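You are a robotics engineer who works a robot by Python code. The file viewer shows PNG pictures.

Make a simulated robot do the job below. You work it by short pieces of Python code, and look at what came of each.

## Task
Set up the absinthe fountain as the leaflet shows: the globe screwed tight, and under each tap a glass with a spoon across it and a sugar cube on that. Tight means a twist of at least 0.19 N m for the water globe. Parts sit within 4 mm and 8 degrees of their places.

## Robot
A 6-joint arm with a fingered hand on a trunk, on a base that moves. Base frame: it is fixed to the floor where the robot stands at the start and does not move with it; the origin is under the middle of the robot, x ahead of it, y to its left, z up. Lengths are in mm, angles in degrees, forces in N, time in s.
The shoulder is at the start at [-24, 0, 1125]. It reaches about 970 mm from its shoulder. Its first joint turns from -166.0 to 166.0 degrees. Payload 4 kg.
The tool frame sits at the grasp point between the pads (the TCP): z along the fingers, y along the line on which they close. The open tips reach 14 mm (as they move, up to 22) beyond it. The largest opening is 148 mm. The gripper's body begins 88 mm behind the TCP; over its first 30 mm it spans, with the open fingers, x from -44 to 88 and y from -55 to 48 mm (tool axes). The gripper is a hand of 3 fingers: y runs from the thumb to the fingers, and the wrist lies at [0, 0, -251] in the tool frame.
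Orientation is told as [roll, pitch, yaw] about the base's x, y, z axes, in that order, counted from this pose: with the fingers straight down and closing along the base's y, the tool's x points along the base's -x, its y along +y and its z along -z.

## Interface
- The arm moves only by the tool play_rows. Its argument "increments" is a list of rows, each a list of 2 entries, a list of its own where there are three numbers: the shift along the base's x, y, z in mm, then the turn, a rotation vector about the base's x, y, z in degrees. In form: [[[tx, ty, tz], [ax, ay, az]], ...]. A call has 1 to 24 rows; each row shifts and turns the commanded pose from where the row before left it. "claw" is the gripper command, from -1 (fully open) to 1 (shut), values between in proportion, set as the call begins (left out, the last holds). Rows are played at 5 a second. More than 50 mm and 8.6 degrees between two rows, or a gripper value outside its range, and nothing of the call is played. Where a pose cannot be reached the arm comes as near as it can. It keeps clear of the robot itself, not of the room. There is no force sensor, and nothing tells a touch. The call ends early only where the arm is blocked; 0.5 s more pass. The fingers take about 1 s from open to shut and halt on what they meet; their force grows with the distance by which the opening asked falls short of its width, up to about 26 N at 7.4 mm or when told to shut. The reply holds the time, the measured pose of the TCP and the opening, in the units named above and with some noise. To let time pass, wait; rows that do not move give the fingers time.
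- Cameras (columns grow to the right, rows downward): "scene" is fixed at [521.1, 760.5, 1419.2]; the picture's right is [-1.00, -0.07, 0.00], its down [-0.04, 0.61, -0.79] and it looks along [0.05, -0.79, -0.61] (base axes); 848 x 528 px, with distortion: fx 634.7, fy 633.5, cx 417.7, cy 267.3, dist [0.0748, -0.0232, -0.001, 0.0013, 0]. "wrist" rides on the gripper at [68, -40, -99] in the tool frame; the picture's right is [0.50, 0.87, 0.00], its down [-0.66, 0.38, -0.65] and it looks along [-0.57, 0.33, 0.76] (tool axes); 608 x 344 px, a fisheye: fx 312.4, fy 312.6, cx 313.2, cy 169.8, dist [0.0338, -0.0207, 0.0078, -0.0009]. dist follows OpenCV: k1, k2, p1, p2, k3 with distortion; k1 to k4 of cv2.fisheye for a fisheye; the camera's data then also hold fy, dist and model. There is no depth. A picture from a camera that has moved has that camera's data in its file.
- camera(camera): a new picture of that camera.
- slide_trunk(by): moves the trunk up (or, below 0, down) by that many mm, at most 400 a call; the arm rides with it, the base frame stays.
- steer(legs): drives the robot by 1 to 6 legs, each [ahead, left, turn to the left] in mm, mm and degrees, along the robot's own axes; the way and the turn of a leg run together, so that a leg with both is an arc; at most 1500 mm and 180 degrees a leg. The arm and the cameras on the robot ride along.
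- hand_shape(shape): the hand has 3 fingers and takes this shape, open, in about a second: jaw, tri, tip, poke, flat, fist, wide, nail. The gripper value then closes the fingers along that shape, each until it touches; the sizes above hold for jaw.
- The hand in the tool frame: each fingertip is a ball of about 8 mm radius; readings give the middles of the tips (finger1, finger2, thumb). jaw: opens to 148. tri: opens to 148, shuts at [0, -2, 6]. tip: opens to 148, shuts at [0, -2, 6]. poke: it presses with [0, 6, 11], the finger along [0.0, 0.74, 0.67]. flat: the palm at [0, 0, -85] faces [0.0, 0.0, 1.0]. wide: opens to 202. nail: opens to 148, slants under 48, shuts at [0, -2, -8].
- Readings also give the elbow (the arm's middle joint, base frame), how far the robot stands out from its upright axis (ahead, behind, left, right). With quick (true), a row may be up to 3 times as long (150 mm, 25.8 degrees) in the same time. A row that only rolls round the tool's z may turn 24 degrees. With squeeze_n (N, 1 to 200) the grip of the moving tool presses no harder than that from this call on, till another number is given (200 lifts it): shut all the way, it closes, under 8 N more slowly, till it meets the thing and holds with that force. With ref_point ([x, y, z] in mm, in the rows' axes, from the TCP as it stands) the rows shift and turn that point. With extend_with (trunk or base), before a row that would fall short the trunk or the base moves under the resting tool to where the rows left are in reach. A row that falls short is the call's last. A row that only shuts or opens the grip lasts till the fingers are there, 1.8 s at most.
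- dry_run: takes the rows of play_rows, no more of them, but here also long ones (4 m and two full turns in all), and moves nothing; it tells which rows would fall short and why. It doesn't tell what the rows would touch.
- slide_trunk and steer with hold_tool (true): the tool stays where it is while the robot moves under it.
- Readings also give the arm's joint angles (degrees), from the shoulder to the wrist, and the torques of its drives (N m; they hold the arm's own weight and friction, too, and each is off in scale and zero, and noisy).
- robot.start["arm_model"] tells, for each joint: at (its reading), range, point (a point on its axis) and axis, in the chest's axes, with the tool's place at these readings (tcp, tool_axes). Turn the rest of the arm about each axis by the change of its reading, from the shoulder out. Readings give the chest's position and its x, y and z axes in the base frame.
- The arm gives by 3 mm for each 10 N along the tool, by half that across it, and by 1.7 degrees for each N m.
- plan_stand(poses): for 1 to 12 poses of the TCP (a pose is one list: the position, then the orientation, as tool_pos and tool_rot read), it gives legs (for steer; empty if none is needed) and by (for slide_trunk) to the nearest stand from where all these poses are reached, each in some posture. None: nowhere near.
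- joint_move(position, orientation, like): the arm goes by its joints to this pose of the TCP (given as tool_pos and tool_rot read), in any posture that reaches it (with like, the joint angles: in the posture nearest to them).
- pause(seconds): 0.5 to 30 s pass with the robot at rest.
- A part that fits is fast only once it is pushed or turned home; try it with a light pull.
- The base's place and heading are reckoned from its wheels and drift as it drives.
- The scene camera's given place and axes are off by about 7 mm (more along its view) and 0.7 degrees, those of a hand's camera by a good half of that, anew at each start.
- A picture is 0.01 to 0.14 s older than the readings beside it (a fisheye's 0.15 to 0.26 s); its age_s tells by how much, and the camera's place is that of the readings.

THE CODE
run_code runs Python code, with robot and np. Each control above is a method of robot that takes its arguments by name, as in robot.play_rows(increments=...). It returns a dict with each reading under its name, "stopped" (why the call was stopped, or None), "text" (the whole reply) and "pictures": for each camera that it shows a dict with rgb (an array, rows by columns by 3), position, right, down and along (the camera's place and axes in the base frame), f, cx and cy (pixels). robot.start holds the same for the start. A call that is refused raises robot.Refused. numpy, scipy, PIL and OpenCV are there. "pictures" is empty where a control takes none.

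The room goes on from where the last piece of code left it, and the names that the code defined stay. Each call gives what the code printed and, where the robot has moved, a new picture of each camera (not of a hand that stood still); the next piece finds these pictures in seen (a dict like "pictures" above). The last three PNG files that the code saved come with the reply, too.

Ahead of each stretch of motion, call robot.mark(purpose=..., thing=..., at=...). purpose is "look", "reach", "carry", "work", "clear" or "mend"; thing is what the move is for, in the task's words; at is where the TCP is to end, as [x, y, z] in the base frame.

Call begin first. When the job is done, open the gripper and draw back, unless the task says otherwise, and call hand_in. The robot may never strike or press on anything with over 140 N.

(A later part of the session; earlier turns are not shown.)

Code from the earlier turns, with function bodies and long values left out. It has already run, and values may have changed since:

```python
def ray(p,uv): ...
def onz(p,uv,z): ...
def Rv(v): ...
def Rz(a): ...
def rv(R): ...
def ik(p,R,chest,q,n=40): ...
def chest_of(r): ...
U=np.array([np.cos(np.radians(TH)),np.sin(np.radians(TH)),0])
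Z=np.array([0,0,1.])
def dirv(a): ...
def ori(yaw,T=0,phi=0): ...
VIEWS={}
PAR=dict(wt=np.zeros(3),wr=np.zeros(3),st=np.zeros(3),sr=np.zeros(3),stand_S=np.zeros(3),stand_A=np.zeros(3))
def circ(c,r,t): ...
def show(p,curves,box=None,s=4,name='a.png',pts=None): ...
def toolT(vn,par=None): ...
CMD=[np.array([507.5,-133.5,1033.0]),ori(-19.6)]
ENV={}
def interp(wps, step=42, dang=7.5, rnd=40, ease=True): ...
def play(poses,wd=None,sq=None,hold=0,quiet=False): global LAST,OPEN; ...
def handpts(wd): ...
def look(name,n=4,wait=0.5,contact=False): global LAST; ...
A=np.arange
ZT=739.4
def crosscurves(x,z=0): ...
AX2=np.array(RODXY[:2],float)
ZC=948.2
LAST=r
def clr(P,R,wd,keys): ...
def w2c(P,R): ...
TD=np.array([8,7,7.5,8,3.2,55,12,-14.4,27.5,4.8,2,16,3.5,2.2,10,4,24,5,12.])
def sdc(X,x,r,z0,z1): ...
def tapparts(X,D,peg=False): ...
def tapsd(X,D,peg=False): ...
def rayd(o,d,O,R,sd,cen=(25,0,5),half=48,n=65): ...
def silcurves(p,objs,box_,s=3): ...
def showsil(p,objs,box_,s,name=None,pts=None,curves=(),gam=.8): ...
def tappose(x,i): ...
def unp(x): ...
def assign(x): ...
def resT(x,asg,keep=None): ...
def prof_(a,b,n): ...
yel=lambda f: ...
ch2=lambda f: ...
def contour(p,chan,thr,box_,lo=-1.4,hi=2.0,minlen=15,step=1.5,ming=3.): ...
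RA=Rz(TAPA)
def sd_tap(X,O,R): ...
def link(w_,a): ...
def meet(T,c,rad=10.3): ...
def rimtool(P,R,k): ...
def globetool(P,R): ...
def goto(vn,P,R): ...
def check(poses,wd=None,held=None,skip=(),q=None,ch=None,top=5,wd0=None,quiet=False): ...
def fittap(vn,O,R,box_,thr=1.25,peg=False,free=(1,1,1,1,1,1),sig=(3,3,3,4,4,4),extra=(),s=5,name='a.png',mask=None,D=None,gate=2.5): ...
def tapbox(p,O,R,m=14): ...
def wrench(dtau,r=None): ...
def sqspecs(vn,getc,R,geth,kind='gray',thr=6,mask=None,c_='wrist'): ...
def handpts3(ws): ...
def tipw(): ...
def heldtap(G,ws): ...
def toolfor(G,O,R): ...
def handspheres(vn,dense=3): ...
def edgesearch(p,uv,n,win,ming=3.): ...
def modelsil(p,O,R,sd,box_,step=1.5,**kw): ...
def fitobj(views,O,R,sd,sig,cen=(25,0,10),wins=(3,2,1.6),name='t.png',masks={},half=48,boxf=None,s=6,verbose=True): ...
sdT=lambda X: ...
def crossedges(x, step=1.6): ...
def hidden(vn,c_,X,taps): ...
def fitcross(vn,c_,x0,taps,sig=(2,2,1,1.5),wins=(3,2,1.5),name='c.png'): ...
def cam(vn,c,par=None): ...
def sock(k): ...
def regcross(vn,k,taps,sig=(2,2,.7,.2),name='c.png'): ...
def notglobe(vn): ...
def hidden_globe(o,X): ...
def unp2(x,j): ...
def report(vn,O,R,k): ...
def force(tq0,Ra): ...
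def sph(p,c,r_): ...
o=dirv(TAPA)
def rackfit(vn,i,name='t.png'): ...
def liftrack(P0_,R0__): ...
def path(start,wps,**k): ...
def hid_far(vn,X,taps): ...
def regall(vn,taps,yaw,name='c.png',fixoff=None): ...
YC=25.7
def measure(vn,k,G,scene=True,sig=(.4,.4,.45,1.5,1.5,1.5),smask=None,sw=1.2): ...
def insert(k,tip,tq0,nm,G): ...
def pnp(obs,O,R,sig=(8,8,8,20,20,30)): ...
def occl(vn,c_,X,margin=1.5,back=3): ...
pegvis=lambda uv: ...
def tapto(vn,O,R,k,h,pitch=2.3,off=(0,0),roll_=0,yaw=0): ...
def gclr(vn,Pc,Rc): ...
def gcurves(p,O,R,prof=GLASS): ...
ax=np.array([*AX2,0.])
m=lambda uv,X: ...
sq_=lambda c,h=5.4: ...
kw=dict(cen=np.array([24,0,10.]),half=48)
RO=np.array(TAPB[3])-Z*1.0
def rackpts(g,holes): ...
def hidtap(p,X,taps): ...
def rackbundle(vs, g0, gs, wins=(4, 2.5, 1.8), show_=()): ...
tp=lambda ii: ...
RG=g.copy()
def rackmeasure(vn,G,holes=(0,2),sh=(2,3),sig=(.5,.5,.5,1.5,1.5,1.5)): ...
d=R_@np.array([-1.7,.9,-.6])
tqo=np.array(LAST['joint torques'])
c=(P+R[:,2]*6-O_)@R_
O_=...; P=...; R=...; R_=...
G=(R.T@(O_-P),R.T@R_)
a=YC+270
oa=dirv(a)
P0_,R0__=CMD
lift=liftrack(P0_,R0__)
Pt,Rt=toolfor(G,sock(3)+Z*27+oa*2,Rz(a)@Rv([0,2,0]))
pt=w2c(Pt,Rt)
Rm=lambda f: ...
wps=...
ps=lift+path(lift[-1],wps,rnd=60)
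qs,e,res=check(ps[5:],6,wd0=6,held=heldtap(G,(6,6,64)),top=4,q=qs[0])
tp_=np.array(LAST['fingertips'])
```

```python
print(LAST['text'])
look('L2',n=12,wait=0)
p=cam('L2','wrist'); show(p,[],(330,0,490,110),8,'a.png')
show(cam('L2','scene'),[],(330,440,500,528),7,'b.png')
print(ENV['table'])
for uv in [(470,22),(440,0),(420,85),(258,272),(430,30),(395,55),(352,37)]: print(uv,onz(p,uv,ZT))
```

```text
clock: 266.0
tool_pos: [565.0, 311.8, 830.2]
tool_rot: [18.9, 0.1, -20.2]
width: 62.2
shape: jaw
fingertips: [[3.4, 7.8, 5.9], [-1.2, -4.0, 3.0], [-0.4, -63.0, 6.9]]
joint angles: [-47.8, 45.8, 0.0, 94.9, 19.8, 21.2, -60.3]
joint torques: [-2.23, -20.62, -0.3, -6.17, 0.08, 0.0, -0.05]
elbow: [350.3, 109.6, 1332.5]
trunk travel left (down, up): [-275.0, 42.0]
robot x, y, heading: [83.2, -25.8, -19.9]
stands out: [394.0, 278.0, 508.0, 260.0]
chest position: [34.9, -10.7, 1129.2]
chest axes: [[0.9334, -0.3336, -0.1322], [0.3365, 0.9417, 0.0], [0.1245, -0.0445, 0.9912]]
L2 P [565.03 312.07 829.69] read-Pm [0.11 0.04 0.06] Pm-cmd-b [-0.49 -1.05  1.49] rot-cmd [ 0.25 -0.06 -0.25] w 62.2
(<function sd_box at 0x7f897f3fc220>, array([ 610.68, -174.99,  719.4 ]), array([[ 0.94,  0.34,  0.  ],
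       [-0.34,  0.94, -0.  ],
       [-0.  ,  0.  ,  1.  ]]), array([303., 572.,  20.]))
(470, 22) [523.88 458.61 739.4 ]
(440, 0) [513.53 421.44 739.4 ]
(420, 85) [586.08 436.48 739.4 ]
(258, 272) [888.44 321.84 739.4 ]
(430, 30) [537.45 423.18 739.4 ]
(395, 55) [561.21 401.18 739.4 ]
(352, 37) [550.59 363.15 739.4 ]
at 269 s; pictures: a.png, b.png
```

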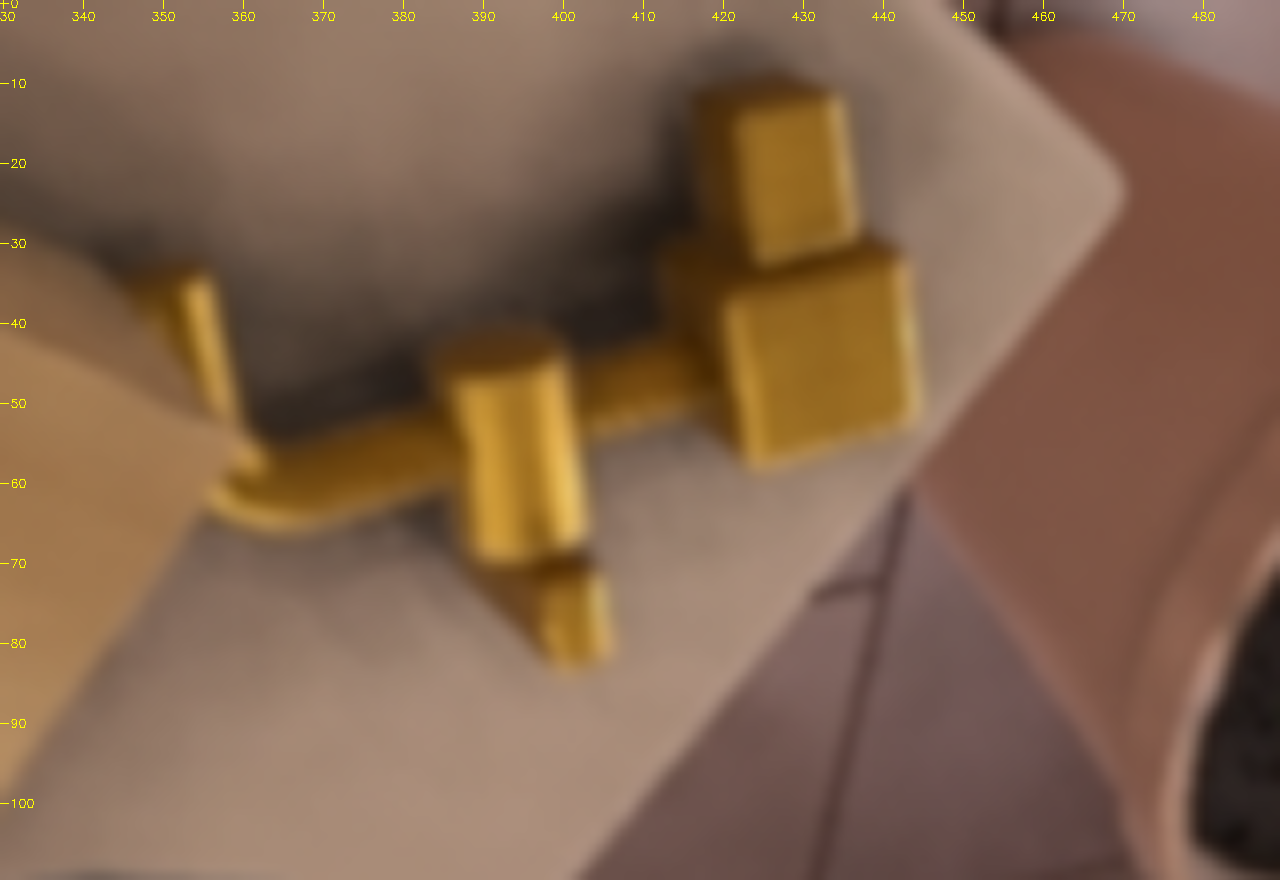

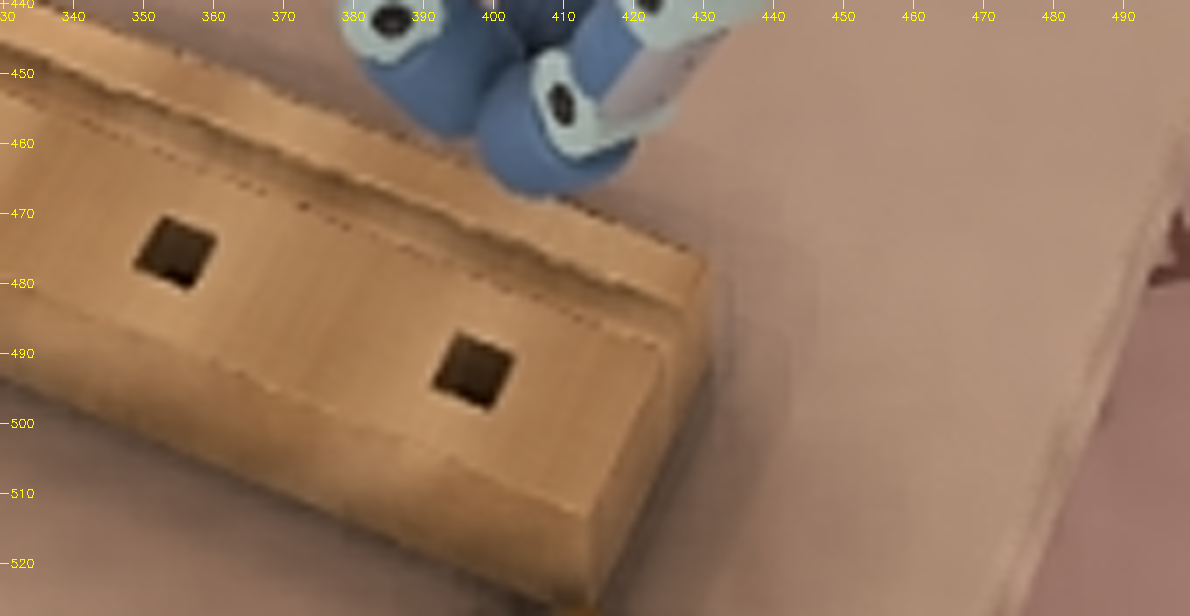

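```python
p=cam('L2','wrist')
_,of=rackbundle([('L2','wrist',[0,1,2,3],[],1.5)],RG,[1e-3]*7,wins=(4,2.5,1.7)); PAR['e_L2'][:3]=of[0]; p=cam('L2','wrist')
xa=dirv(-50); za=dirv(40); R0_=np.c_[xa,np.cross(za,xa),za]
O8,R8=pnp([(p,(8.4,-7.7,17.2),(423.5,58),1),(p,(-8.4,-7.7,17.2),(444.5,52.5),1),(p,(-8.4,-7.7,0),(443,31.5),1),(p,(8.4,-7.7,0),(420.5,36.5),1),(p,(28,-10.8,29.3),(402,83),1),(p,(55,0,-13),(352,34),.7),(p,(-5,-5,-14.7),(435,10.5),1),(p,(28,0,2.5),(392,43),.7)],np.array([540,415,ZT+8.]),R0_,sig=(30,30,1.5,8,30,8))
print(O8,R8.round(2))
O8,R8=fitobj([('L2','wrist',.7)],O8,R8,sdT,(2,2,2,3,3,3),cen=(24,0,10),wins=(3.5,2.6,2,1.7),masks={('L2','wrist'):lambda uv,X:uv[:,0]>357})
print(O8,R8.round(3))
cp=np.array([[28,10.8,20.5],[28,10.8,28.6],[-7.7,7.7,.7],[7.7,7.7,.7],[-7.7,7.7,16.5],[7.7,7.7,16.5],[-4.5,5,-14.3],[4.5,5,-14.3],[55,3.6,-13],[28,0,2.5],[28,0,19],[0,0,8]]); print((cp@R8.T+O8-Z*ZT).round(1))
print('in rack frame',((cp@R8.T+O8-RO)@RA).round(1))
```

```text
g [  5.36  54.98 -15.8   23.19   2.69 -28.71   0.01] +- [0. 0. 0. 0. 0. 0. 0.]
('L2', 'wrist') [-1.22  0.7   0.93] [0.23 0.12 0.26] 168 0.19
[-4.01  8.03 -1.89 10.2  12.78  5.74] [ 0.4  0.2 -0.3  0.1 -0.6 -0.1  0.7  0.3  0.9 -1.6 -0.5 -0.  -0.7  1.5  0.1  0.1]
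[539.15 421.57 740.57] [[ 0.46  0.09  0.88]
 [-0.88  0.18  0.44]
 [-0.12 -0.98  0.16]]
dx [ 2.03 -4.02 -1.54 -3.14  0.22 -2.89] +- [0.28 0.84 0.44 1.1  0.44 0.74] n [167] med [0.25]
[538.48 418.56 743.38] [[ 0.46  0.07  0.89]
 [-0.89  0.11  0.45]
 [-0.07 -0.99  0.11]]
[[570.1 404.   -6.4]
 [577.3 407.7  -5.5]
 [536.1 426.6  -3. ]
 [543.1 412.9  -4.1]
 [550.1 433.6  -1.3]
 [557.1 419.9  -2.4]
 [524.1 416.7  -2.2]
 [528.2 408.7  -2.9]
 [552.2 364.3  -4.8]
 [553.4 394.8   2.3]
 [568.1 402.2   4.1]
 [545.6 422.1   4.9]]
in rack frame [[-66.4 -25.2 -35. ]
 [-72.3 -19.7 -34.1]
 [-75.8 -64.9 -31.6]
 [-65.4 -53.6 -32.7]
 [-87.2 -54.2 -29.9]
 [-76.8 -42.9 -30.9]
 [-62.4 -72.8 -30.8]
 [-56.3 -66.2 -31.4]
 [-22.9 -28.3 -33.4]
 [-52.  -37.7 -26.3]
 [-63.9 -26.5 -24.4]
 [-74.9 -54.5 -23.7]]
at 269 s; pictures: t.png
```

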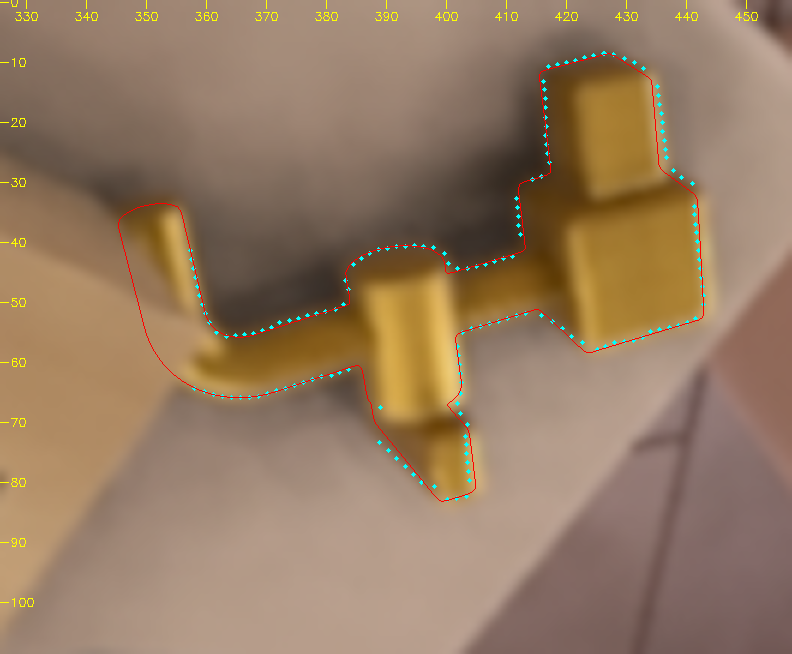

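```python
def lying(xy,yaw):
    xa=dirv(yaw); za=dirv(yaw+90); R_=np.c_[xa,np.cross(za,xa),za]@Rv([8.8,0,0]); 
    if (R_@[0,0,1])[2]<0: R_=np.c_[xa,np.cross(za,xa),za]@Rv([-8.8,0,0])
    return np.array([xy[0],xy[1],ZT+7.55]),R_
O9,R9=lying((539,415.5),-63); print(R9.round(2))
def fitlying(vn,O,R,mask=None,sig=(2,.3,2,.5,3,.5),wins=(5,3,2,1.7),name='t.png'):
    return fitobj([(vn,'wrist',.7)],O,R,sdT,sig,cen=(24,0,10),wins=wins,masks={(vn,'wrist'):mask} if mask else {},name=name)
O9,R9=fitlying('L2',O9,R9,lambda uv,X:uv[:,0]>357); print(O9,R9.round(3)); print((cp@R9.T+O9-Z*ZT).round(1)[:9])
def sidegrip(O,R,bottom=150,c=(28.1,14.5),h=10.3,lean=0):
    C=O+R@np.array([c[0],0,c[1]]); C[2]=ZT+h; az=np.degrees(np.arctan2(-R[1,2],-R[0,2]))
    yaw=az-{150:30,30:150,270:270}[bottom]; Rt=ori(yaw,0,0); return C-Rt[:,2]*6,Rt
ch=chest_of(LAST); ENV['TL']=(sd_tap,O9,R9); Ra=Rz(YC+270)
for b in (150,30,270):
    Pg,Rg=sidegrip(O9,R9,b); Gs=(Rg.T@(O9-Pg),Rg.T@R9)
    sols=[ik(Pg,Rg,ch,np.array([-55,65,0,55,0,50,j7],float)) for j7 in(-120,0,120)]; q,e=min(sols,key=lambda s:s[1])
    print(b,'pick',q.round(0),round(e,1),clr(Pg,Rg,44,['rack','ridge','TL','table','glassC']))
    Ps,Rs_=toolfor(Gs,sock(3),Ra); ks=['globe','crossA','crossB','col','t0','t2','t1']
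    print('   seat',Ps.round(0),clr(Ps,Rs_,16,ks),'\n   +25',clr(Ps+Z*25,Rs_,16,ks),'\n   open',clr(Ps,Rs_,44,ks))
    out=set()
    for j5 in(-90,0,90):
      for j6 in(-80,80):
        for j7 in(-120,0,120):
            q,e=ik(Ps,Rs_,ch,np.array([-30,40,0,100,j5,j6,j7],float))
            if e<1: out.add(tuple(q.round(0)))
    print('   ',out)
```

```text
[[ 0.45  0.14  0.88]
 [-0.89  0.07  0.45]
 [ 0.   -0.99  0.15]]
dx [-0.65  0.18 -2.96 -0.28  2.39  0.5 ] +- [0.16 0.27 0.18 0.44 0.26 0.36] n [168] med [0.35]
[536.79 415.55 746.73] [[ 0.42  0.13  0.9 ]
 [-0.91  0.07  0.41]
 [-0.01 -0.99  0.15]]
[[568.3 399.4  -0.7]
 [575.6 402.7   0.5]
 [535.2 423.4  -0.1]
 [541.6 409.4  -0.3]
 [549.4 429.9   2.3]
 [555.8 415.9   2. ]
 [522.7 414.1   0.3]
 [526.5 406.    0.2]
 [548.6 360.5   1. ]]
150 pick [-59.  68.   0.  60.  -9.  48. 140.] 0.0 {'rack': (16.1, 6), 'ridge': (46.6, 18), 'TL': (3.2, 35), 'table': (-0.0, 11), 'glassC': (120.6, 42)}
   seat [ 543. -208.  964.] {'globe': (-0.3, 27), 'crossA': (37.0, 29), 'crossB': (6.5, 22), 'col': (47.8, 19), 't0': (52.0, 35), 't2': (18.2, 25), 't1': (66.1, 27)} 
   +25 {'globe': (-14.5, 27), 'crossA': (51.6, 15), 'crossB': (8.9, 19), 'col': (53.8, 19), 't0': (59.2, 35), 't2': (30.0, 50), 't1': (78.6, 28)} 
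   open {'globe': (-2.5, 28), 'crossA': (35.7, 31), 'crossB': (6.5, 23), 'col': (46.8, 23), 't0': (43.3, 35), 't2': (17.4, 25), 't1': (64.3, 28)}
    {(np.float64(28.0), np.float64(43.0), np.float64(0.0), np.float64(124.0), np.float64(107.0), np.float64(83.0), np.float64(-52.0)), (np.float64(28.0), np.float64(43.0), np.float64(0.0), np.float64(124.0), np.float64(-73.0), np.float64(-83.0), np.float64(127.0)), (np.float64(28.0), np.float64(43.0), np.float64(0.0), np.float64(124.0), np.float64(-73.0), np.float64(-83.0), np.float64(128.0)), (np.float64(28.0), np.float64(43.0), np.float64(0.0), np.float64(124.0), np.float64(107.0), np.float64(83.0), np.float64(-53.0))}
30 pick [ -59.   68.    0.   60.   -9.   48. -100.] 0.0 {'rack': (18.2, 30), 'ridge': (46.6, 6), 'TL': (3.2, 23), 'table': (-0.0, 11), 'glassC': (60.4, 66)}
   seat [ 543. -208.  964.] {'globe': (-0.7, 16), 'crossA': (35.9, 18), 'crossB': (6.5, 10), 'col': (47.8, 7), 't0': (51.3, 19), 't2': (18.3, 13), 't1': (65.6, 16)} 
   +25 {'globe': (-15.4, 16), 'crossA': (51.6, 3), 'crossB': (8.9, 7), 'col': (53.8, 7), 't0': (59.2, 23), 't2': (30.0, 42), 't1': (76.9, 17)} 
   open {'globe': (-6.5, 18), 'crossA': (34.6, 19), 'crossB': (6.5, 11), 'col': (46.8, 11), 't0': (43.3, 23), 't2': (17.6, 13), 't1': (61.5, 18)}
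    {(np.float64(28.0), np.float64(43.0), np.float64(0.0), np.float64(124.0), np.float64(107.0), np.float64(83.0), np.float64(67.0)), (np.float64(28.0), np.float64(43.0), np.float64(0.0), np.float64(124.0), np.float64(107.0), np.float64(83.0), np.float64(68.0)), (np.float64(28.0), np.float64(43.0), np.float64(0.0), np.float64(124.0), np.float64(-73.0), np.float64(-83.0), np.float64(-113.0)), (np.float64(28.0), np.float64(43.0), np.float64(0.0), np.float64(124.0), np.float64(-73.0), np.float64(-83.0), np.float64(-112.0))}
270 pick [-59.  68.   0.  60.  -9.  48.  20.] 0.0 {'rack': (16.1, 18), 'ridge': (47.5, 30), 'TL': (3.2, 11), 'table': (-0.0, 11), 'glassC': (120.6, 50)}
   seat [ 543. -208.  964.] {'globe': (-0.7, 4), 'crossA': (35.9, 6), 'crossB': (6.5, 34), 'col': (48.9, 34), 't0': (51.3, 7), 't2': (-2.3, 65), 't1': (65.6, 4)} 
   +25 {'globe': (-15.4, 4), 'crossA': (45.4, 65), 'crossB': (14.7, 31), 'col': (58.1, 30), 't0': (59.2, 11), 't2': (0.2, 65), 't1': (76.9, 5)} 
   open {'globe': (-6.5, 6), 'crossA': (34.6, 7), 'crossB': (6.5, 34), 'col': (46.8, 35), 't0': (43.3, 11), 't2': (-2.3, 65), 't1': (61.5, 6)}
    {(np.float64(28.0), np.float64(43.0), np.float64(0.0), np.float64(124.0), np.float64(-73.0), np.float64(-83.0), np.float64(8.0)), (np.float64(28.0), np.float64(43.0), np.float64(0.0), np.float64(124.0), np.float64(-73.0), np.float64(-83.0), np.float64(7.0))}
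at 269 s; pictures: t.png
```

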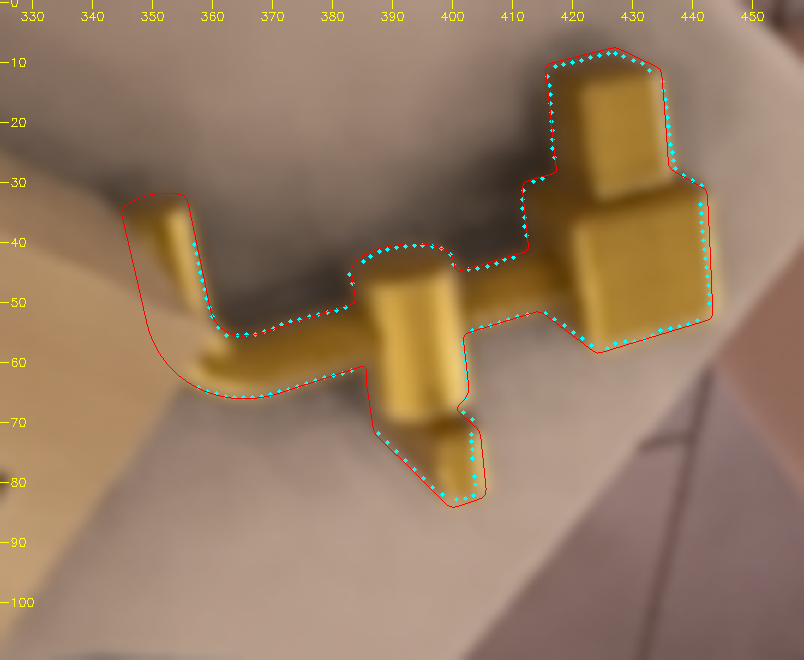

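```python
def disc(vn,uv,ang,off):
    p=cam(vn,'wrist'); P,R=toolT(vn); f=p['f32'].mean(2); x0,y0=[int(round(k)) for k in uv]
    yy,xx=np.mgrid[y0-14:y0+15,x0-16:x0+17]; m=f[y0-14:y0+15,x0-16:x0+17]<f[y0,x0]+18
    from scipy.ndimage import label
    l,_=label(m); m=l==l[14,16]; c=np.array([xx[m].mean(),yy[m].mean()])
    d=ray(p,c[None])[0]@R; o_=(p['position']-P)@R; n=dirv(ang+90); s=np.sign(o_@n); t=(s*off-o_@n)/(d@n); X=o_+d*t
    return round(float(X@dirv(ang)),1),round(float(X[2]),1),int(m.sum())
for vn,ang,i,a1,a2 in [('J2',30,0,(511,145),(446,96)),('J3',30,0,(487,147),(420,106)),('J7',30,0,(442,158),(378,122)),('K9',30,0,(446,156),(381,119)),('K2',30,0,(429,152),(357,119)),('J2',270,2,(122,141),(205,107)),('J7',270,2,(125,142),(207,108)),('K2',270,2,(147,144),(237,124)),('J4',270,2,(147,144),(238,124))]:
    tp_=np.array(VIEWS[vn]['last']['fingertips'][i]); print(vn,ang,'tip r,z',round(tp_@dirv(ang),1),tp_[2],[ (off,disc(vn,a1,ang,off),disc(vn,a2,ang,off)) for off in (10,12)])
print(ENV['globe'][1:]); print(ENV['col'][1:],ENV['rod'][1:])
gp=np.array(ENV['globe'][2]); gO=ENV['globe'][1]
p=cam('K1','scene'); sv=np.cross(Z,gO-p['position']); sv/=np.linalg.norm(sv)
show(p,[circ(gO+Z*z,r,A(0,361,10.)) for r,z in gp if r>0 and z+gO[2]<1050],(410,70,510,170),11,'b.png')
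p=cam('J9','wrist'); show(p,[circ(gO+Z*z,r,A(0,361,10.)) for r,z in gp if r>0 and z+gO[2]<1050],(330,120,608,344),4,'a.png');
```

```text
J2 30 tip r,z 39.9 6.6 [(10, (60.4, -44.6, 377), (53.5, -13.3, 138)), (12, (59.7, -46.4, 377), (52.9, -16.2, 138))]
J3 30 tip r,z 26.4 4.7 [(10, (54.7, -42.2, 358), (43.9, -12.2, 144)), (12, (54.1, -44.2, 358), (43.7, -15.2, 144))]
J7 30 tip r,z 10.3 4.8 [(10, (42.8, -39.1, 350), (28.3, -10.4, 131)), (12, (42.6, -41.2, 350), (28.6, -13.4, 131))]
K9 30 tip r,z 12.2 4.5 [(10, (43.9, -39.1, 354), (29.9, -9.6, 129)), (12, (43.7, -41.2, 354), (30.1, -12.7, 129))]
K2 30 tip r,z 4.4 1.8 [(10, (40.3, -35.8, 376), (21.3, -3.1, 147)), (12, (40.1, -37.9, 376), (21.9, -6.4, 147))]
J2 270 tip r,z 41.0 6.5 [(10, (63.0, -44.4, 615), (47.8, -16.2, 141)), (12, (62.3, -46.4, 615), (47.6, -19.2, 141))]
J7 270 tip r,z 38.3 5.5 [(10, (62.4, -44.2, 627), (47.5, -16.0, 141)), (12, (61.7, -46.1, 627), (47.3, -19.0, 141))]
K2 270 tip r,z 23.2 2.1 [(10, (57.2, -41.6, 633), (36.1, -17.6, 149)), (12, (56.6, -43.7, 633), (36.3, -20.5, 149))]
J4 270 tip r,z 23.5 2.0 [(10, (57.0, -41.4, 577), (35.9, -17.1, 142)), (12, (56.5, -43.5, 577), (36.1, -20.0, 142))]
(array([ 517.59, -139.47,  948.3 ]), [(14.7, 0), (14.7, 35.5), (30.6, 43.0), (40.4, 56.0), (51, 71.0), (56.5, 91.0), (56.5, 111.0), (50.2, 126.0), (46.4, 139.0), (46.4, 151.0)])
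(array([ 517.93, -139.48,  808.6 ]), [(16, 0), (18.8, 30), (20, 60), (18.8, 90), (16, 120)]) (array([ 517.59, -139.47,  754.  ]), [(8.3, 0), (8.3, 191.6), (4, 191.7), (4, 211)])
at 269 s; pictures: b.png, a.png
```

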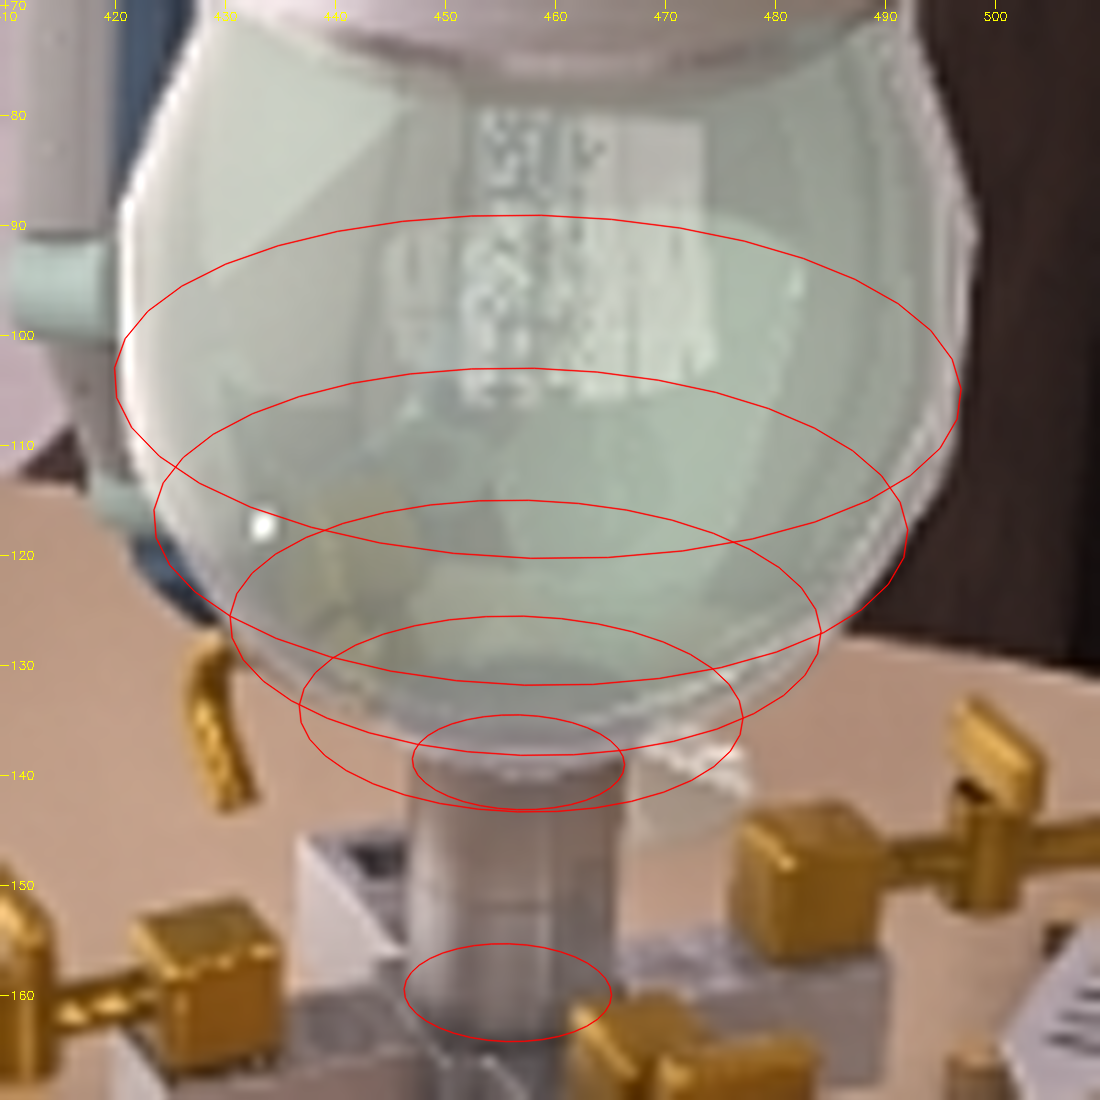

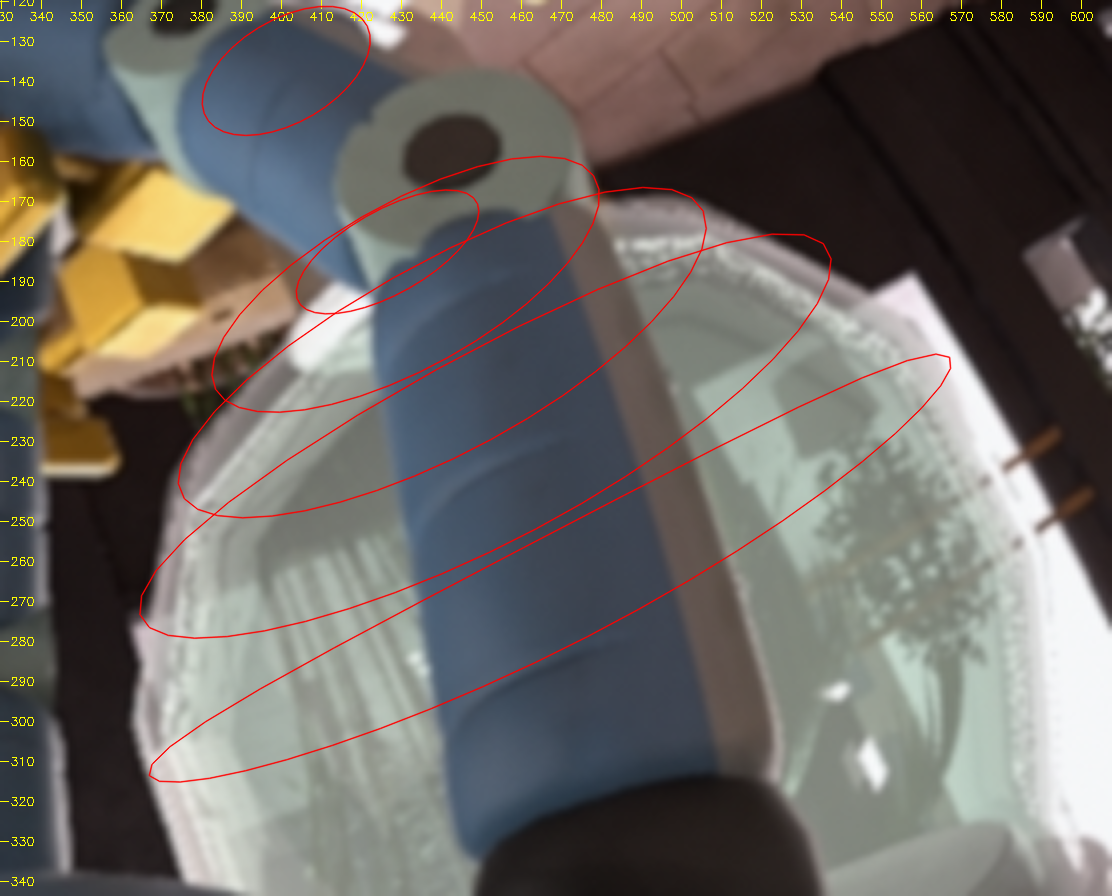

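```python
def fj(a,r):
    if a==270: rr=[8,23,41,82]; return (np.interp(r,rr,[45,57,62.7,66]),np.interp(r,rr,[-39,-42.6,-45,-46])),(np.interp(r,rr,[22,36.2,47.7,78]),np.interp(r,rr,[-16,-19,-17.5,-13.5]))
    rr=[4,12,26.4,40,82]; return (np.interp(r,rr,[40,43.8,54.5,60,66.8]),np.interp(r,rr,[-37,-40,-43,-45,-46.2])),(np.interp(r,rr,[22,30,43.8,53,78.3]),np.interp(r,rr,[-5,-11,-13.7,-14.5,-14]))
_handpts0=handpts
def handpts(wd):
    H=_handpts0(wd); r=8+wd/2; L=[]
    for a in (30,150,270):
        d=dirv(a); h1,h2=fj(a,r); J=[d*36-Z*86,d*h1[0]+Z*h1[1],d*h2[0]+Z*h2[1],d*(r+2.4)+Z*6]
        for k in range(3):
            for t in np.linspace(0,1,5)[1:]: L.append([*(J[k]*(1-t)+J[k+1]*t),11.5 if k<2 else 10.3])
    H[:36]=L; return H
def knuck(rs):
    L=[]
    for a,r in zip((30,150,270),rs):
        d=dirv(a); n=dirv(a+90)
        for h,rad in zip(fj(a,r),(10.8,9.5)):
            for s in(-1,1):
                for t in np.radians(np.arange(0,360,30)): L.append([*(d*(h[0]+rad*np.cos(t))+Z*(h[1]+rad*np.sin(t))+n*s*11),.3])
    return np.array(L)
def clr3(P,R,rs,keys):
    H=np.vstack([handpts3([2*(r-8) for r in rs]),knuck(rs)]); X=H[:,:3]@R.T+P; o_={}
    for k in keys:
        d=ENV[k][0](X,*ENV[k][1:])-H[:,3]; o_[k]=(round(float(d.min()),1),int(d.argmin()))
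    return o_
ENV['globe']=(ENV['globe'][0],gO,[(14.7,0),(14.7,36),(25,43.5),(40.4,56.0),(51,71.0),(56.5,91.0),(56.5,111.0),(50.2,126.0),(46.4,139.0),(46.4,151.0)])
def sidegrip(O,R,bottom=150,c=(28.3,18.5),h=11,lean=0,top=0):
    C=O+R@np.array([c[0],0,c[1]]); C[2]=ZT+h; az=np.degrees(np.arctan2(-R[1,2],-R[0,2]))
    yaw=az-{150:30,30:150,270:270}[bottom]; Rt=ori(yaw,0,0); xa=R[:,0]*[1,1,0]; za=-dirv(az)
    Rt=Rv(np.cross(Z,xa)*lean+np.cross(Z,za)*top)@Rt; return C-Rt[:,2]*6,Rt
for b,rs in ((150,(12,23,12)),(30,(23,12,12))):
  for lean,top in [(0,0),(4,0),(8,0),(0,-4),(4,-4),(8,-4)]:
    Pg,Rg=sidegrip(O9,R9,b,lean=lean,top=top); Gs=(Rg.T@(O9-Pg),Rg.T@R9); Ps,Rs_=toolfor(Gs,sock(3),Ra); ks=['globe','crossA','crossB','t2']
    print(b,lean,top,'globe',[clr3(Ps+Z*h,Rs_,rs,['globe'])['globe'] for h in (0,10,16,19)],'seat',clr3(Ps,Rs_,rs,ks[1:]),'open',clr3(Ps,Rs_,(27,27,27),ks[:1]+ks[2:]))
```

```text
150 0 0 globe [(-0.1, 177), (-5.9, 177), (-7.9, 177), (-8.7, 177)] seat {'crossA': (40.2, 189), 'crossB': (6.7, 22), 't2': (21.8, 25)} open {'globe': (-5.7, 177), 'crossB': (6.7, 22), 't2': (20.4, 25)}
150 4 0 globe [(3.0, 177), (-2.4, 177), (-4.0, 177), (-5.2, 27)] seat {'crossA': (41.4, 189), 'crossB': (6.7, 23), 't2': (25.5, 25)} open {'globe': (-2.2, 177), 'crossB': (6.7, 23), 't2': (23.4, 26)}
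150 8 0 globe [(6.1, 177), (1.2, 178), (-0.4, 178), (-1.4, 28)] seat {'crossA': (42.7, 189), 'crossB': (6.7, 23), 't2': (27.0, 174)} open {'globe': (1.3, 177), 'crossB': (6.7, 23), 't2': (25.1, 173)}
150 0 -4 globe [(3.2, 177), (-2.6, 177), (-5.0, 178), (-5.8, 178)] seat {'crossA': (39.2, 168), 'crossB': (6.5, 155), 't2': (18.8, 25)} open {'globe': (-1.7, 177), 'crossB': (6.7, 22), 't2': (16.8, 25)}
150 4 -4 globe [(6.4, 177), (0.7, 177), (-1.4, 178), (-2.2, 27)] seat {'crossA': (40.5, 189), 'crossB': (6.6, 23), 't2': (22.7, 174)} open {'globe': (1.7, 178), 'crossB': (6.6, 23), 't2': (19.8, 173)}
150 8 -4 globe [(9.7, 177), (4.2, 178), (2.3, 178), (1.3, 27)] seat {'crossA': (41.8, 189), 'crossB': (6.6, 23), 't2': (24.1, 174)} open {'globe': (5.1, 178), 'crossB': (6.5, 23), 't2': (21.0, 174)}
30 0 0 globe [(3.4, 129), (-2.4, 129), (-4.6, 129), (-6.0, 17)] seat {'crossA': (38.7, 141), 'crossB': (6.7, 10), 't2': (22.6, 13)} open {'globe': (-4.7, 152), 'crossB': (6.7, 10), 't2': (20.8, 13)}
30 4 0 globe [(6.4, 129), (0.7, 129), (-2.0, 17), (-3.7, 17)] seat {'crossA': (39.6, 141), 'crossB': (6.7, 11), 't2': (26.5, 13)} open {'globe': (-3.4, 152), 'crossB': (6.7, 11), 't2': (23.9, 125)}
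30 8 0 globe [(9.4, 129), (3.7, 18), (0.3, 18), (-1.4, 18)] seat {'crossA': (40.6, 141), 'crossB': (6.7, 11), 't2': (28.4, 127)} open {'globe': (-2.0, 153), 'crossB': (6.7, 11), 't2': (25.1, 126)}
30 0 -4 globe [(6.6, 129), (0.8, 129), (-2.4, 17), (-4.1, 17)] seat {'crossA': (38.1, 141), 'crossB': (6.5, 107), 't2': (19.8, 13)} open {'globe': (-3.1, 152), 'crossB': (6.7, 10), 't2': (17.3, 13)}
30 4 -4 globe [(9.7, 129), (3.3, 18), (-0.1, 18), (-1.9, 18)] seat {'crossA': (39.0, 141), 'crossB': (6.6, 11), 't2': (24.1, 13)} open {'globe': (-1.7, 153), 'crossB': (6.6, 11), 't2': (20.3, 126)}
30 8 -4 globe [(11.7, 153), (5.3, 18), (1.8, 18), (0.1, 18)] seat {'crossA': (39.9, 141), 'crossB': (6.6, 11), 't2': (25.7, 127)} open {'globe': (-0.5, 153), 'crossB': (6.5, 11), 't2': (21.4, 126)}
at 269 s; pictures: none, as the robot has not moved
```

```python
def sidegrip(O,R,c=(28.3,18.6),lean=10,top=-7,w=38,gap=1.2):
    C=O+R@np.array([c[0],0,c[1]]); az=np.degrees(np.arctan2(-R[1,2],-R[0,2]))
    Rt=ori(az-30,0,0); xa=R[:,0]*[1,1,0]; za=-dirv(az); Rt=Rv(np.cross(Z,xa)*lean+np.cross(Z,za)*top)@Rt
    low=min((Rt@dirv(a)*(10.4+w/2))[2] for a in(30,150,270)); h=ZT+10.3+gap-low
    C=C-Rt[:,2]*(h-C[2])/(-Rt[2,2]); return C-Rt[:,2]*6,Rt
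def balls(P,R,rs): return np.array([dirv(a)*(r+2.4)+Z*6 for a,r in zip((30,150,270),rs)])@R.T+P
Pg,Rg=sidegrip(O9,R9); Gs=(Rg.T@(O9-Pg),Rg.T@R9); rs=(12,23,12)
print('balls open',((balls(Pg,Rg,(27,)*3)-O9)@R9).round(1),'heights',balls(Pg,Rg,(27,)*3)[:,2]-ZT,'\nshut',((balls(Pg,Rg,rs)-O9)@R9).round(1))
print(clr3(Pg,Rg,(27,)*3,['rack','TL','table','glassC']))
Ps,Rs_=toolfor(Gs,sock(3),Ra); print('globe',[clr3(Ps+Z*h,Rs_,rs,['globe'])['globe'] for h in (0,10,16,19,25)],'seat',clr3(Ps,Rs_,rs,['crossA','crossB','t2','lid']),'open',clr3(Ps,Rs_,(27,27,27),['globe','t2','crossB']))
P0_,R0__=CMD; pa=w2c(Pg+Z*30,Rg); Rm=lambda f:Rv(rv(pa[1]@R0__.T)*f)@R0__; print(rv(pa[1]@R0__.T))
ps=interp([(P0_+[0,35,25],Rm(.3)),(pa[0]+Z*40,Rm(.8)),pa],dang=8.1); qs,e,res=check(ps,38,wd0=60,top=6); print(qs[::4].round(0))
# carry
pg=w2c(Pg,Rg); pt=w2c(*toolfor(Gs,sock(3)+Z*19+oa*25,Ra)); Rm=lambda f:Rv(rv(pt[1]@pg[1].T)*f)@pg[1]; print(rv(pt[1]@pg[1].T))
HT=lambda G,rs:np.vstack([heldtap(G,[2*(r-8) for r in rs]),knuck(rs)])
for nm,wps in [('far',[(pg[0]+Z*70,pg[1]),(np.array([590,300,940.]),pg[1]),(ax+dirv(20)*200+Z*1005,pg[1]),(ax+dirv(-35)*200+Z*1010,Rm(.1)),(pt[0]+oa*90+Z*15,Rm(.6)),(pt[0]+oa*45+Z*3,pt[1]),pt]),
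               ('near',[(pg[0]+Z*70,pg[1]),(np.array([500,300,940.]),pg[1]),(ax+dirv(160)*190+Z*1040,pg[1]),(ax+dirv(205)*150+Z*1050,Rm(0.)),(ax+dirv(250)*165+Z*1040,Rm(.3)),(pt[0]+oa*45+Z*8,pt[1]),pt])]:
    pc=path(pg,wps,rnd=60); q2,e,res=check(pc,8,wd0=8,held=HT(Gs,rs),q=qs[-1],top=7,skip=('TL','table')); print(nm,q2[::4].round(0))
```

```text
balls open [[ 54.5  -1.   33. ]
 [ 28.9  -6.2 -10.6]
 [  4.2  -9.1  33.8]] heights [12.42 11.5  21.24] 
shut [[41.6 -3.3 25.7]
 [28.9 -6.1 -6.7]
 [16.9 -7.2 26.1]]
{'rack': (13.1, 115), 'TL': (2.8, 23), 'table': (1.2, 23), 'glassC': (100.2, 42)}
globe [(16.9, 178), (11.4, 178), (9.4, 28), (7.7, 28), (4.6, 29)] seat {'crossA': (42.2, 167), 'crossB': (7.4, 23), 't2': (21.7, 175), 'lid': (88.5, 65)} open {'globe': (11.3, 201), 't2': (18.8, 175), 'crossB': (7.3, 23)}
[  11.28   42.97 -159.88]
n 22 ikerr 0.3 qend [-55.  58.   0.  75.   4.  34. 127.] maxdq [ 1.  1.  0.  1.  2.  1. 11.] min|J6| 21.0
  clear [('glassC', (13.6, 0, 27)), ('TL', (21.0, 21, 23)), ('rack', (21.8, 21, 23)), ('table', (31.2, 21, 23)), ('ridge', (35.5, 0, 35)), ('glassD', (154.2, 0, 15))]
[[-48.  46.   0.  95.  20.  21. -60.]
 [-51.  45.   0.  93.  11.  23. -22.]
 [-53.  46.   0.  89.   4.  26.  19.]
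 [-55.  49.   0.  85.   1.  29.  55.]
 [-56.  52.   0.  79.   1.  33.  88.]
 [-56.  57.   0.  76.   3.  34. 117.]]
[ 33.96 -74.09   0.21]
n 31 ikerr 0.1 qend [ 31.  48.   0. 110.  95.  91. -43.] maxdq [ 4.  5.  0.  8. 10.  7. 13.] min|J6| 34.0
  clear [('rack', (0.5, 0, 80)), ('crossB', (10.6, 30, 77)), ('globe', (24.8, 30, 28)), ('ridge', (39.5, 0, 80)), ('t2', (52.0, 30, 218)), ('crossA', (55.0, 30, 70)), ('col', (55.3, 30, 77))]
far [[-55.  58.   0.  75.   4.  34. 127.]
 [-52.  46.   0.  81.   5.  40. 123.]
 [-38.  36.   0.  85.   8.  47. 109.]
 [-22.  36.   0.  78.  11.  57.  92.]
 [ -7.  41.   0.  64.  13.  68.  78.]
 [  9.  40.   0.  66.  25.  65.  55.]
 [ 26.  36.   0.  90.  64.  62.   6.]
 [ 33.  45.   0. 100.  89.  82. -28.]]
n 32 ikerr 0.0 qend [ 31.  48.   0. 110.  95.  91. -43.] maxdq [ 8.  6.  0.  7.  9.  6. 11.] min|J6| 32.0
  clear [('rack', (0.5, 0, 80)), ('crossB', (10.6, 31, 77)), ('globe', (24.8, 31, 28)), ('ridge', (39.5, 0, 80)), ('lid', (45.1, 18, 65)), ('t2', (52.0, 31, 218)), ('crossA', (55.0, 31, 70))]
near [[-55.  58.   0.  75.   4.  34. 127.]
 [-54.  42.   0.  91.   4.  35. 126.]
 [-47.  20.   0. 115.   8.  32. 116.]
 [-29.   1.   0. 133.  13.  36.  94.]
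 [  1.  -9.   0. 137.  16.  48.  64.]
 [ 22.   5.   0. 118.  21.  56.  41.]
 [ 34.  21.   0. 108.  55.  62.   3.]
 [ 35.  37.   0. 107.  83.  77. -26.]
 [ 31.  48.   0. 110.  95.  91. -43.]]
at 269 s; pictures: none, as the robot has not moved
```

```python
for lean in (3,5,7,9):
  for top in (-3,-5,-7,-9):
    Pg,Rg=sidegrip(O9,R9,lean=lean,top=top,w=37,gap=.9); Gs=(Rg.T@(O9-Pg),Rg.T@R9); B=(balls(Pg,Rg,rs)-O9)@R9
    ej=0
    for y in (B[0,1],B[2,1]):
        rad=np.hypot(11.7,y); g_=rad-5.87; vz=np.sqrt(max(81-g_**2,4)); ej+=.5/vz*g_*abs(y)/rad
    Ps,Rs_=toolfor(Gs,sock(3),Ra); print(lean,top,'y',B[:,1].round(1),'eject',round(ej,2),'globe',[clr3(Ps+Z*h,Rs_,rs,['globe'])['globe'][0] for h in (0,15,17.5)])
```

```text
3 -3 y [-1.9 -5.5 -2.8] eject 0.18 globe [5.8, -1.4, -2.1]
3 -5 y [-3.2 -5.6 -4.1] eject 0.3 globe [8.3, 0.7, 0.0]
3 -7 y [-4.4 -5.8 -5.4] eject 0.45 globe [10.8, 2.8, 2.2]
3 -9 y [-5.7 -5.9 -6.7] eject 0.68 globe [13.3, 5.0, 4.3]
5 -3 y [-1.5 -5.5 -3.2] eject 0.18 globe [7.5, 0.5, -0.2]
5 -5 y [-2.7 -5.6 -4.5] eject 0.31 globe [10.0, 2.6, 1.9]
5 -7 y [-4.  -5.8 -5.8] eject 0.46 globe [12.5, 4.8, 4.1]
5 -9 y [-5.3 -5.9 -7.1] eject 0.71 globe [15.0, 7.0, 6.3]
7 -3 y [-1.8 -6.3 -4.5] eject 0.26 globe [9.6, 3.0, 2.2]
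7 -5 y [-2.3 -5.6 -4.9] eject 0.31 globe [11.7, 4.5, 3.9]
7 -7 y [-3.6 -5.8 -6.2] eject 0.48 globe [14.2, 6.7, 6.0]
7 -9 y [-4.9 -5.9 -7.5] eject 0.76 globe [16.6, 9.0, 8.1]
9 -3 y [-2.3 -7.2 -5.8] eject 0.38 globe [11.9, 5.5, 4.4]
9 -5 y [-2.  -5.8 -5.5] eject 0.35 globe [13.4, 6.6, 5.5]
9 -7 y [-3.1 -5.8 -6.7] eject 0.51 globe [15.8, 8.7, 7.5]
9 -9 y [-4.4 -5.9 -7.9] eject 0.85 globe [18.3, 10.9, 9.7]
at 269 s; pictures: none, as the robot has not moved
```

```python
SG=dict(lean=8,top=-5,w=37,gap=.9)
Pg,Rg=sidegrip(O9,R9,**SG); P0_,R0__=CMD; pa=w2c(Pg+Z*30,Rg); Rm=lambda f:Rv(rv(pa[1]@R0__.T)*f)@R0__
ps=interp([(P0_+[0,35,20],Rm(.33)),(pa[0]+Z*35,Rm(.8)),pa],dang=8.4); qs,e,res=check(ps,37,wd0=60,top=6)
robot.mark(purpose='mend',thing='tap',at=[float(x) for x in pa[0]])
play(ps,wd=37); look('L3',n=8)
P,R=toolT('L3'); Oa,Ra_=fitlying('L3',O9,R9,sig=(3,1,3,1,3,1),wins=(8,5,3,2,1.7)); print(Oa,Ra_.round(3)); print((cp@Ra_.T+Oa-Z*ZT)[:9,2].round(1))
```

```text
n 21 ikerr 0.3 qend [-56.  60.   0.  71.   1.  38. 130.] maxdq [ 1.  1.  0.  2.  3.  1. 12.] min|J6| 21.0
  clear [('glassC', (13.6, 0, 27)), ('TL', (20.4, 20, 23)), ('rack', (21.9, 19, 23)), ('table', (30.9, 20, 23)), ('ridge', (35.0, 0, 35)), ('glassD', (154.0, 0, 15))]
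t 273.9 pos [567.5, 395.9, 789.3] err [2.92 1.59 1.88] [-0.31  0.15 -0.48] w 36.7 q [-56.0, 60.0, 0.0, 70.6, 0.5, 38.9, 131.4] 
   tq [-2.43, -23.71, -0.05, -6.59, 0.13, -0.14, -0.16] tips [[23.6, 12.5, 6.5], [-22.5, 13.4, 5.9], [-0.4, -26.6, 6.5]]
L3 P [566.68 394.68 789.23] read-Pm [ 0.58  0.94 -0.12] Pm-cmd-b [0.13 0.24 0.3 ] rot-cmd [-0.34  0.04 -0.3 ] w 36.7
dx [-0.16  1.46 -3.32  2.12 -0.43  0.91] +- [0.07 0.39 0.3  0.65 0.2  0.36] n [171] med [0.33]
[533.79 414.3  744.78] [[ 0.43  0.15  0.89]
 [-0.9   0.1   0.41]
 [-0.03 -0.98  0.18]]
[-2.3 -0.8 -1.8 -2.3  1.1  0.6 -2.  -2.3 -2.2]
at 274 s; pictures: scene, wrist, t.png
```

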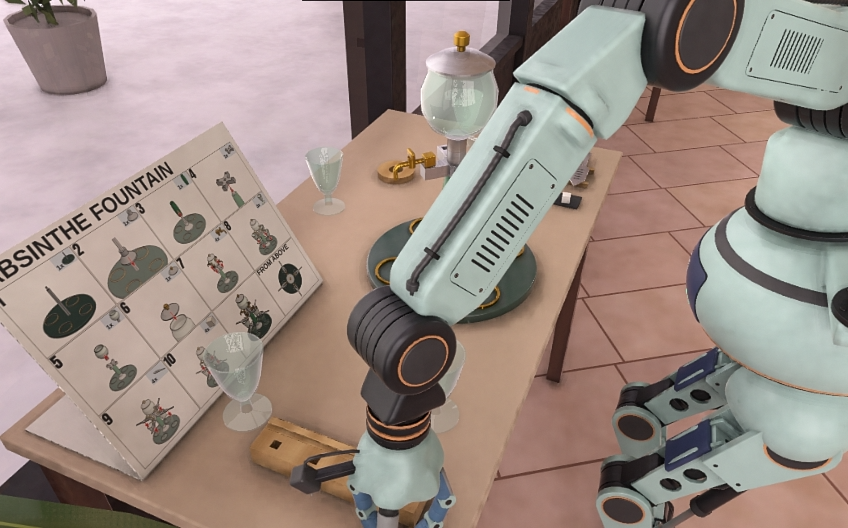

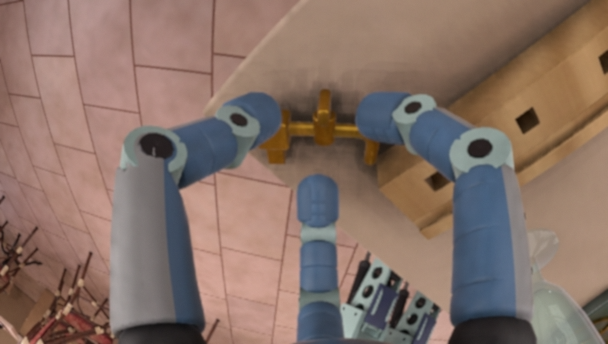

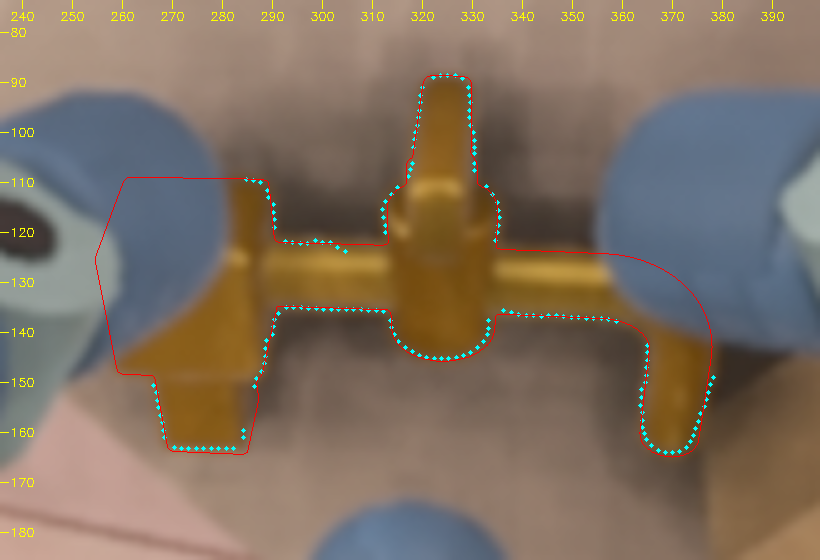

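```python
_,of=rackbundle([('L3','wrist',[1,2,3],[(O9,R9)],1.5)],RG,[1e-3]*7,wins=(5,3,1.7),show_=()); PAR['e_L3'][:3]=of[0]
X,T_,K=rackpts(RG,[1,2,3]); show(cam('L3','wrist'),[np.array([a-t*.7,a+t*.7]) for a,t in zip(X,T_)],[350,0,608,260],4,'a.png')
Oa,Ra_=fitobj([('L2','wrist',.7),('L3','wrist',.7)],O9,R9,sdT,(3,3,3,2,3,2),cen=(24,0,10),wins=(5,3,2,1.7),masks={('L2','wrist'):lambda uv,X:uv[:,0]>357})
print(Oa,Ra_.round(3)); print((cp@Ra_.T+Oa-Z*ZT)[:9,2].round(1))
```

```text
g [  5.36  54.98 -15.8   23.19   2.69 -28.71   0.01] +- [0. 0. 0. 0. 0. 0. 0.]
('L3', 'wrist') [-2.64  0.97  0.97] [0.12 0.17 0.21] 81 0.28
dx [-1.14 -0.11  0.11  4.9  -0.4   1.01] +- [0.06 0.09 0.06 0.45 0.14 0.25] n [156, 170] med [0.46, 0.28]
[536.35 416.54 746.42] [[ 0.43  0.2   0.88]
 [-0.9   0.13  0.41]
 [-0.03 -0.97  0.23]]
[ 0.4  2.3 -0.1 -0.5  3.6  3.1 -1.  -1.3 -1.2]
at 274 s; pictures: a.png, t.png
```

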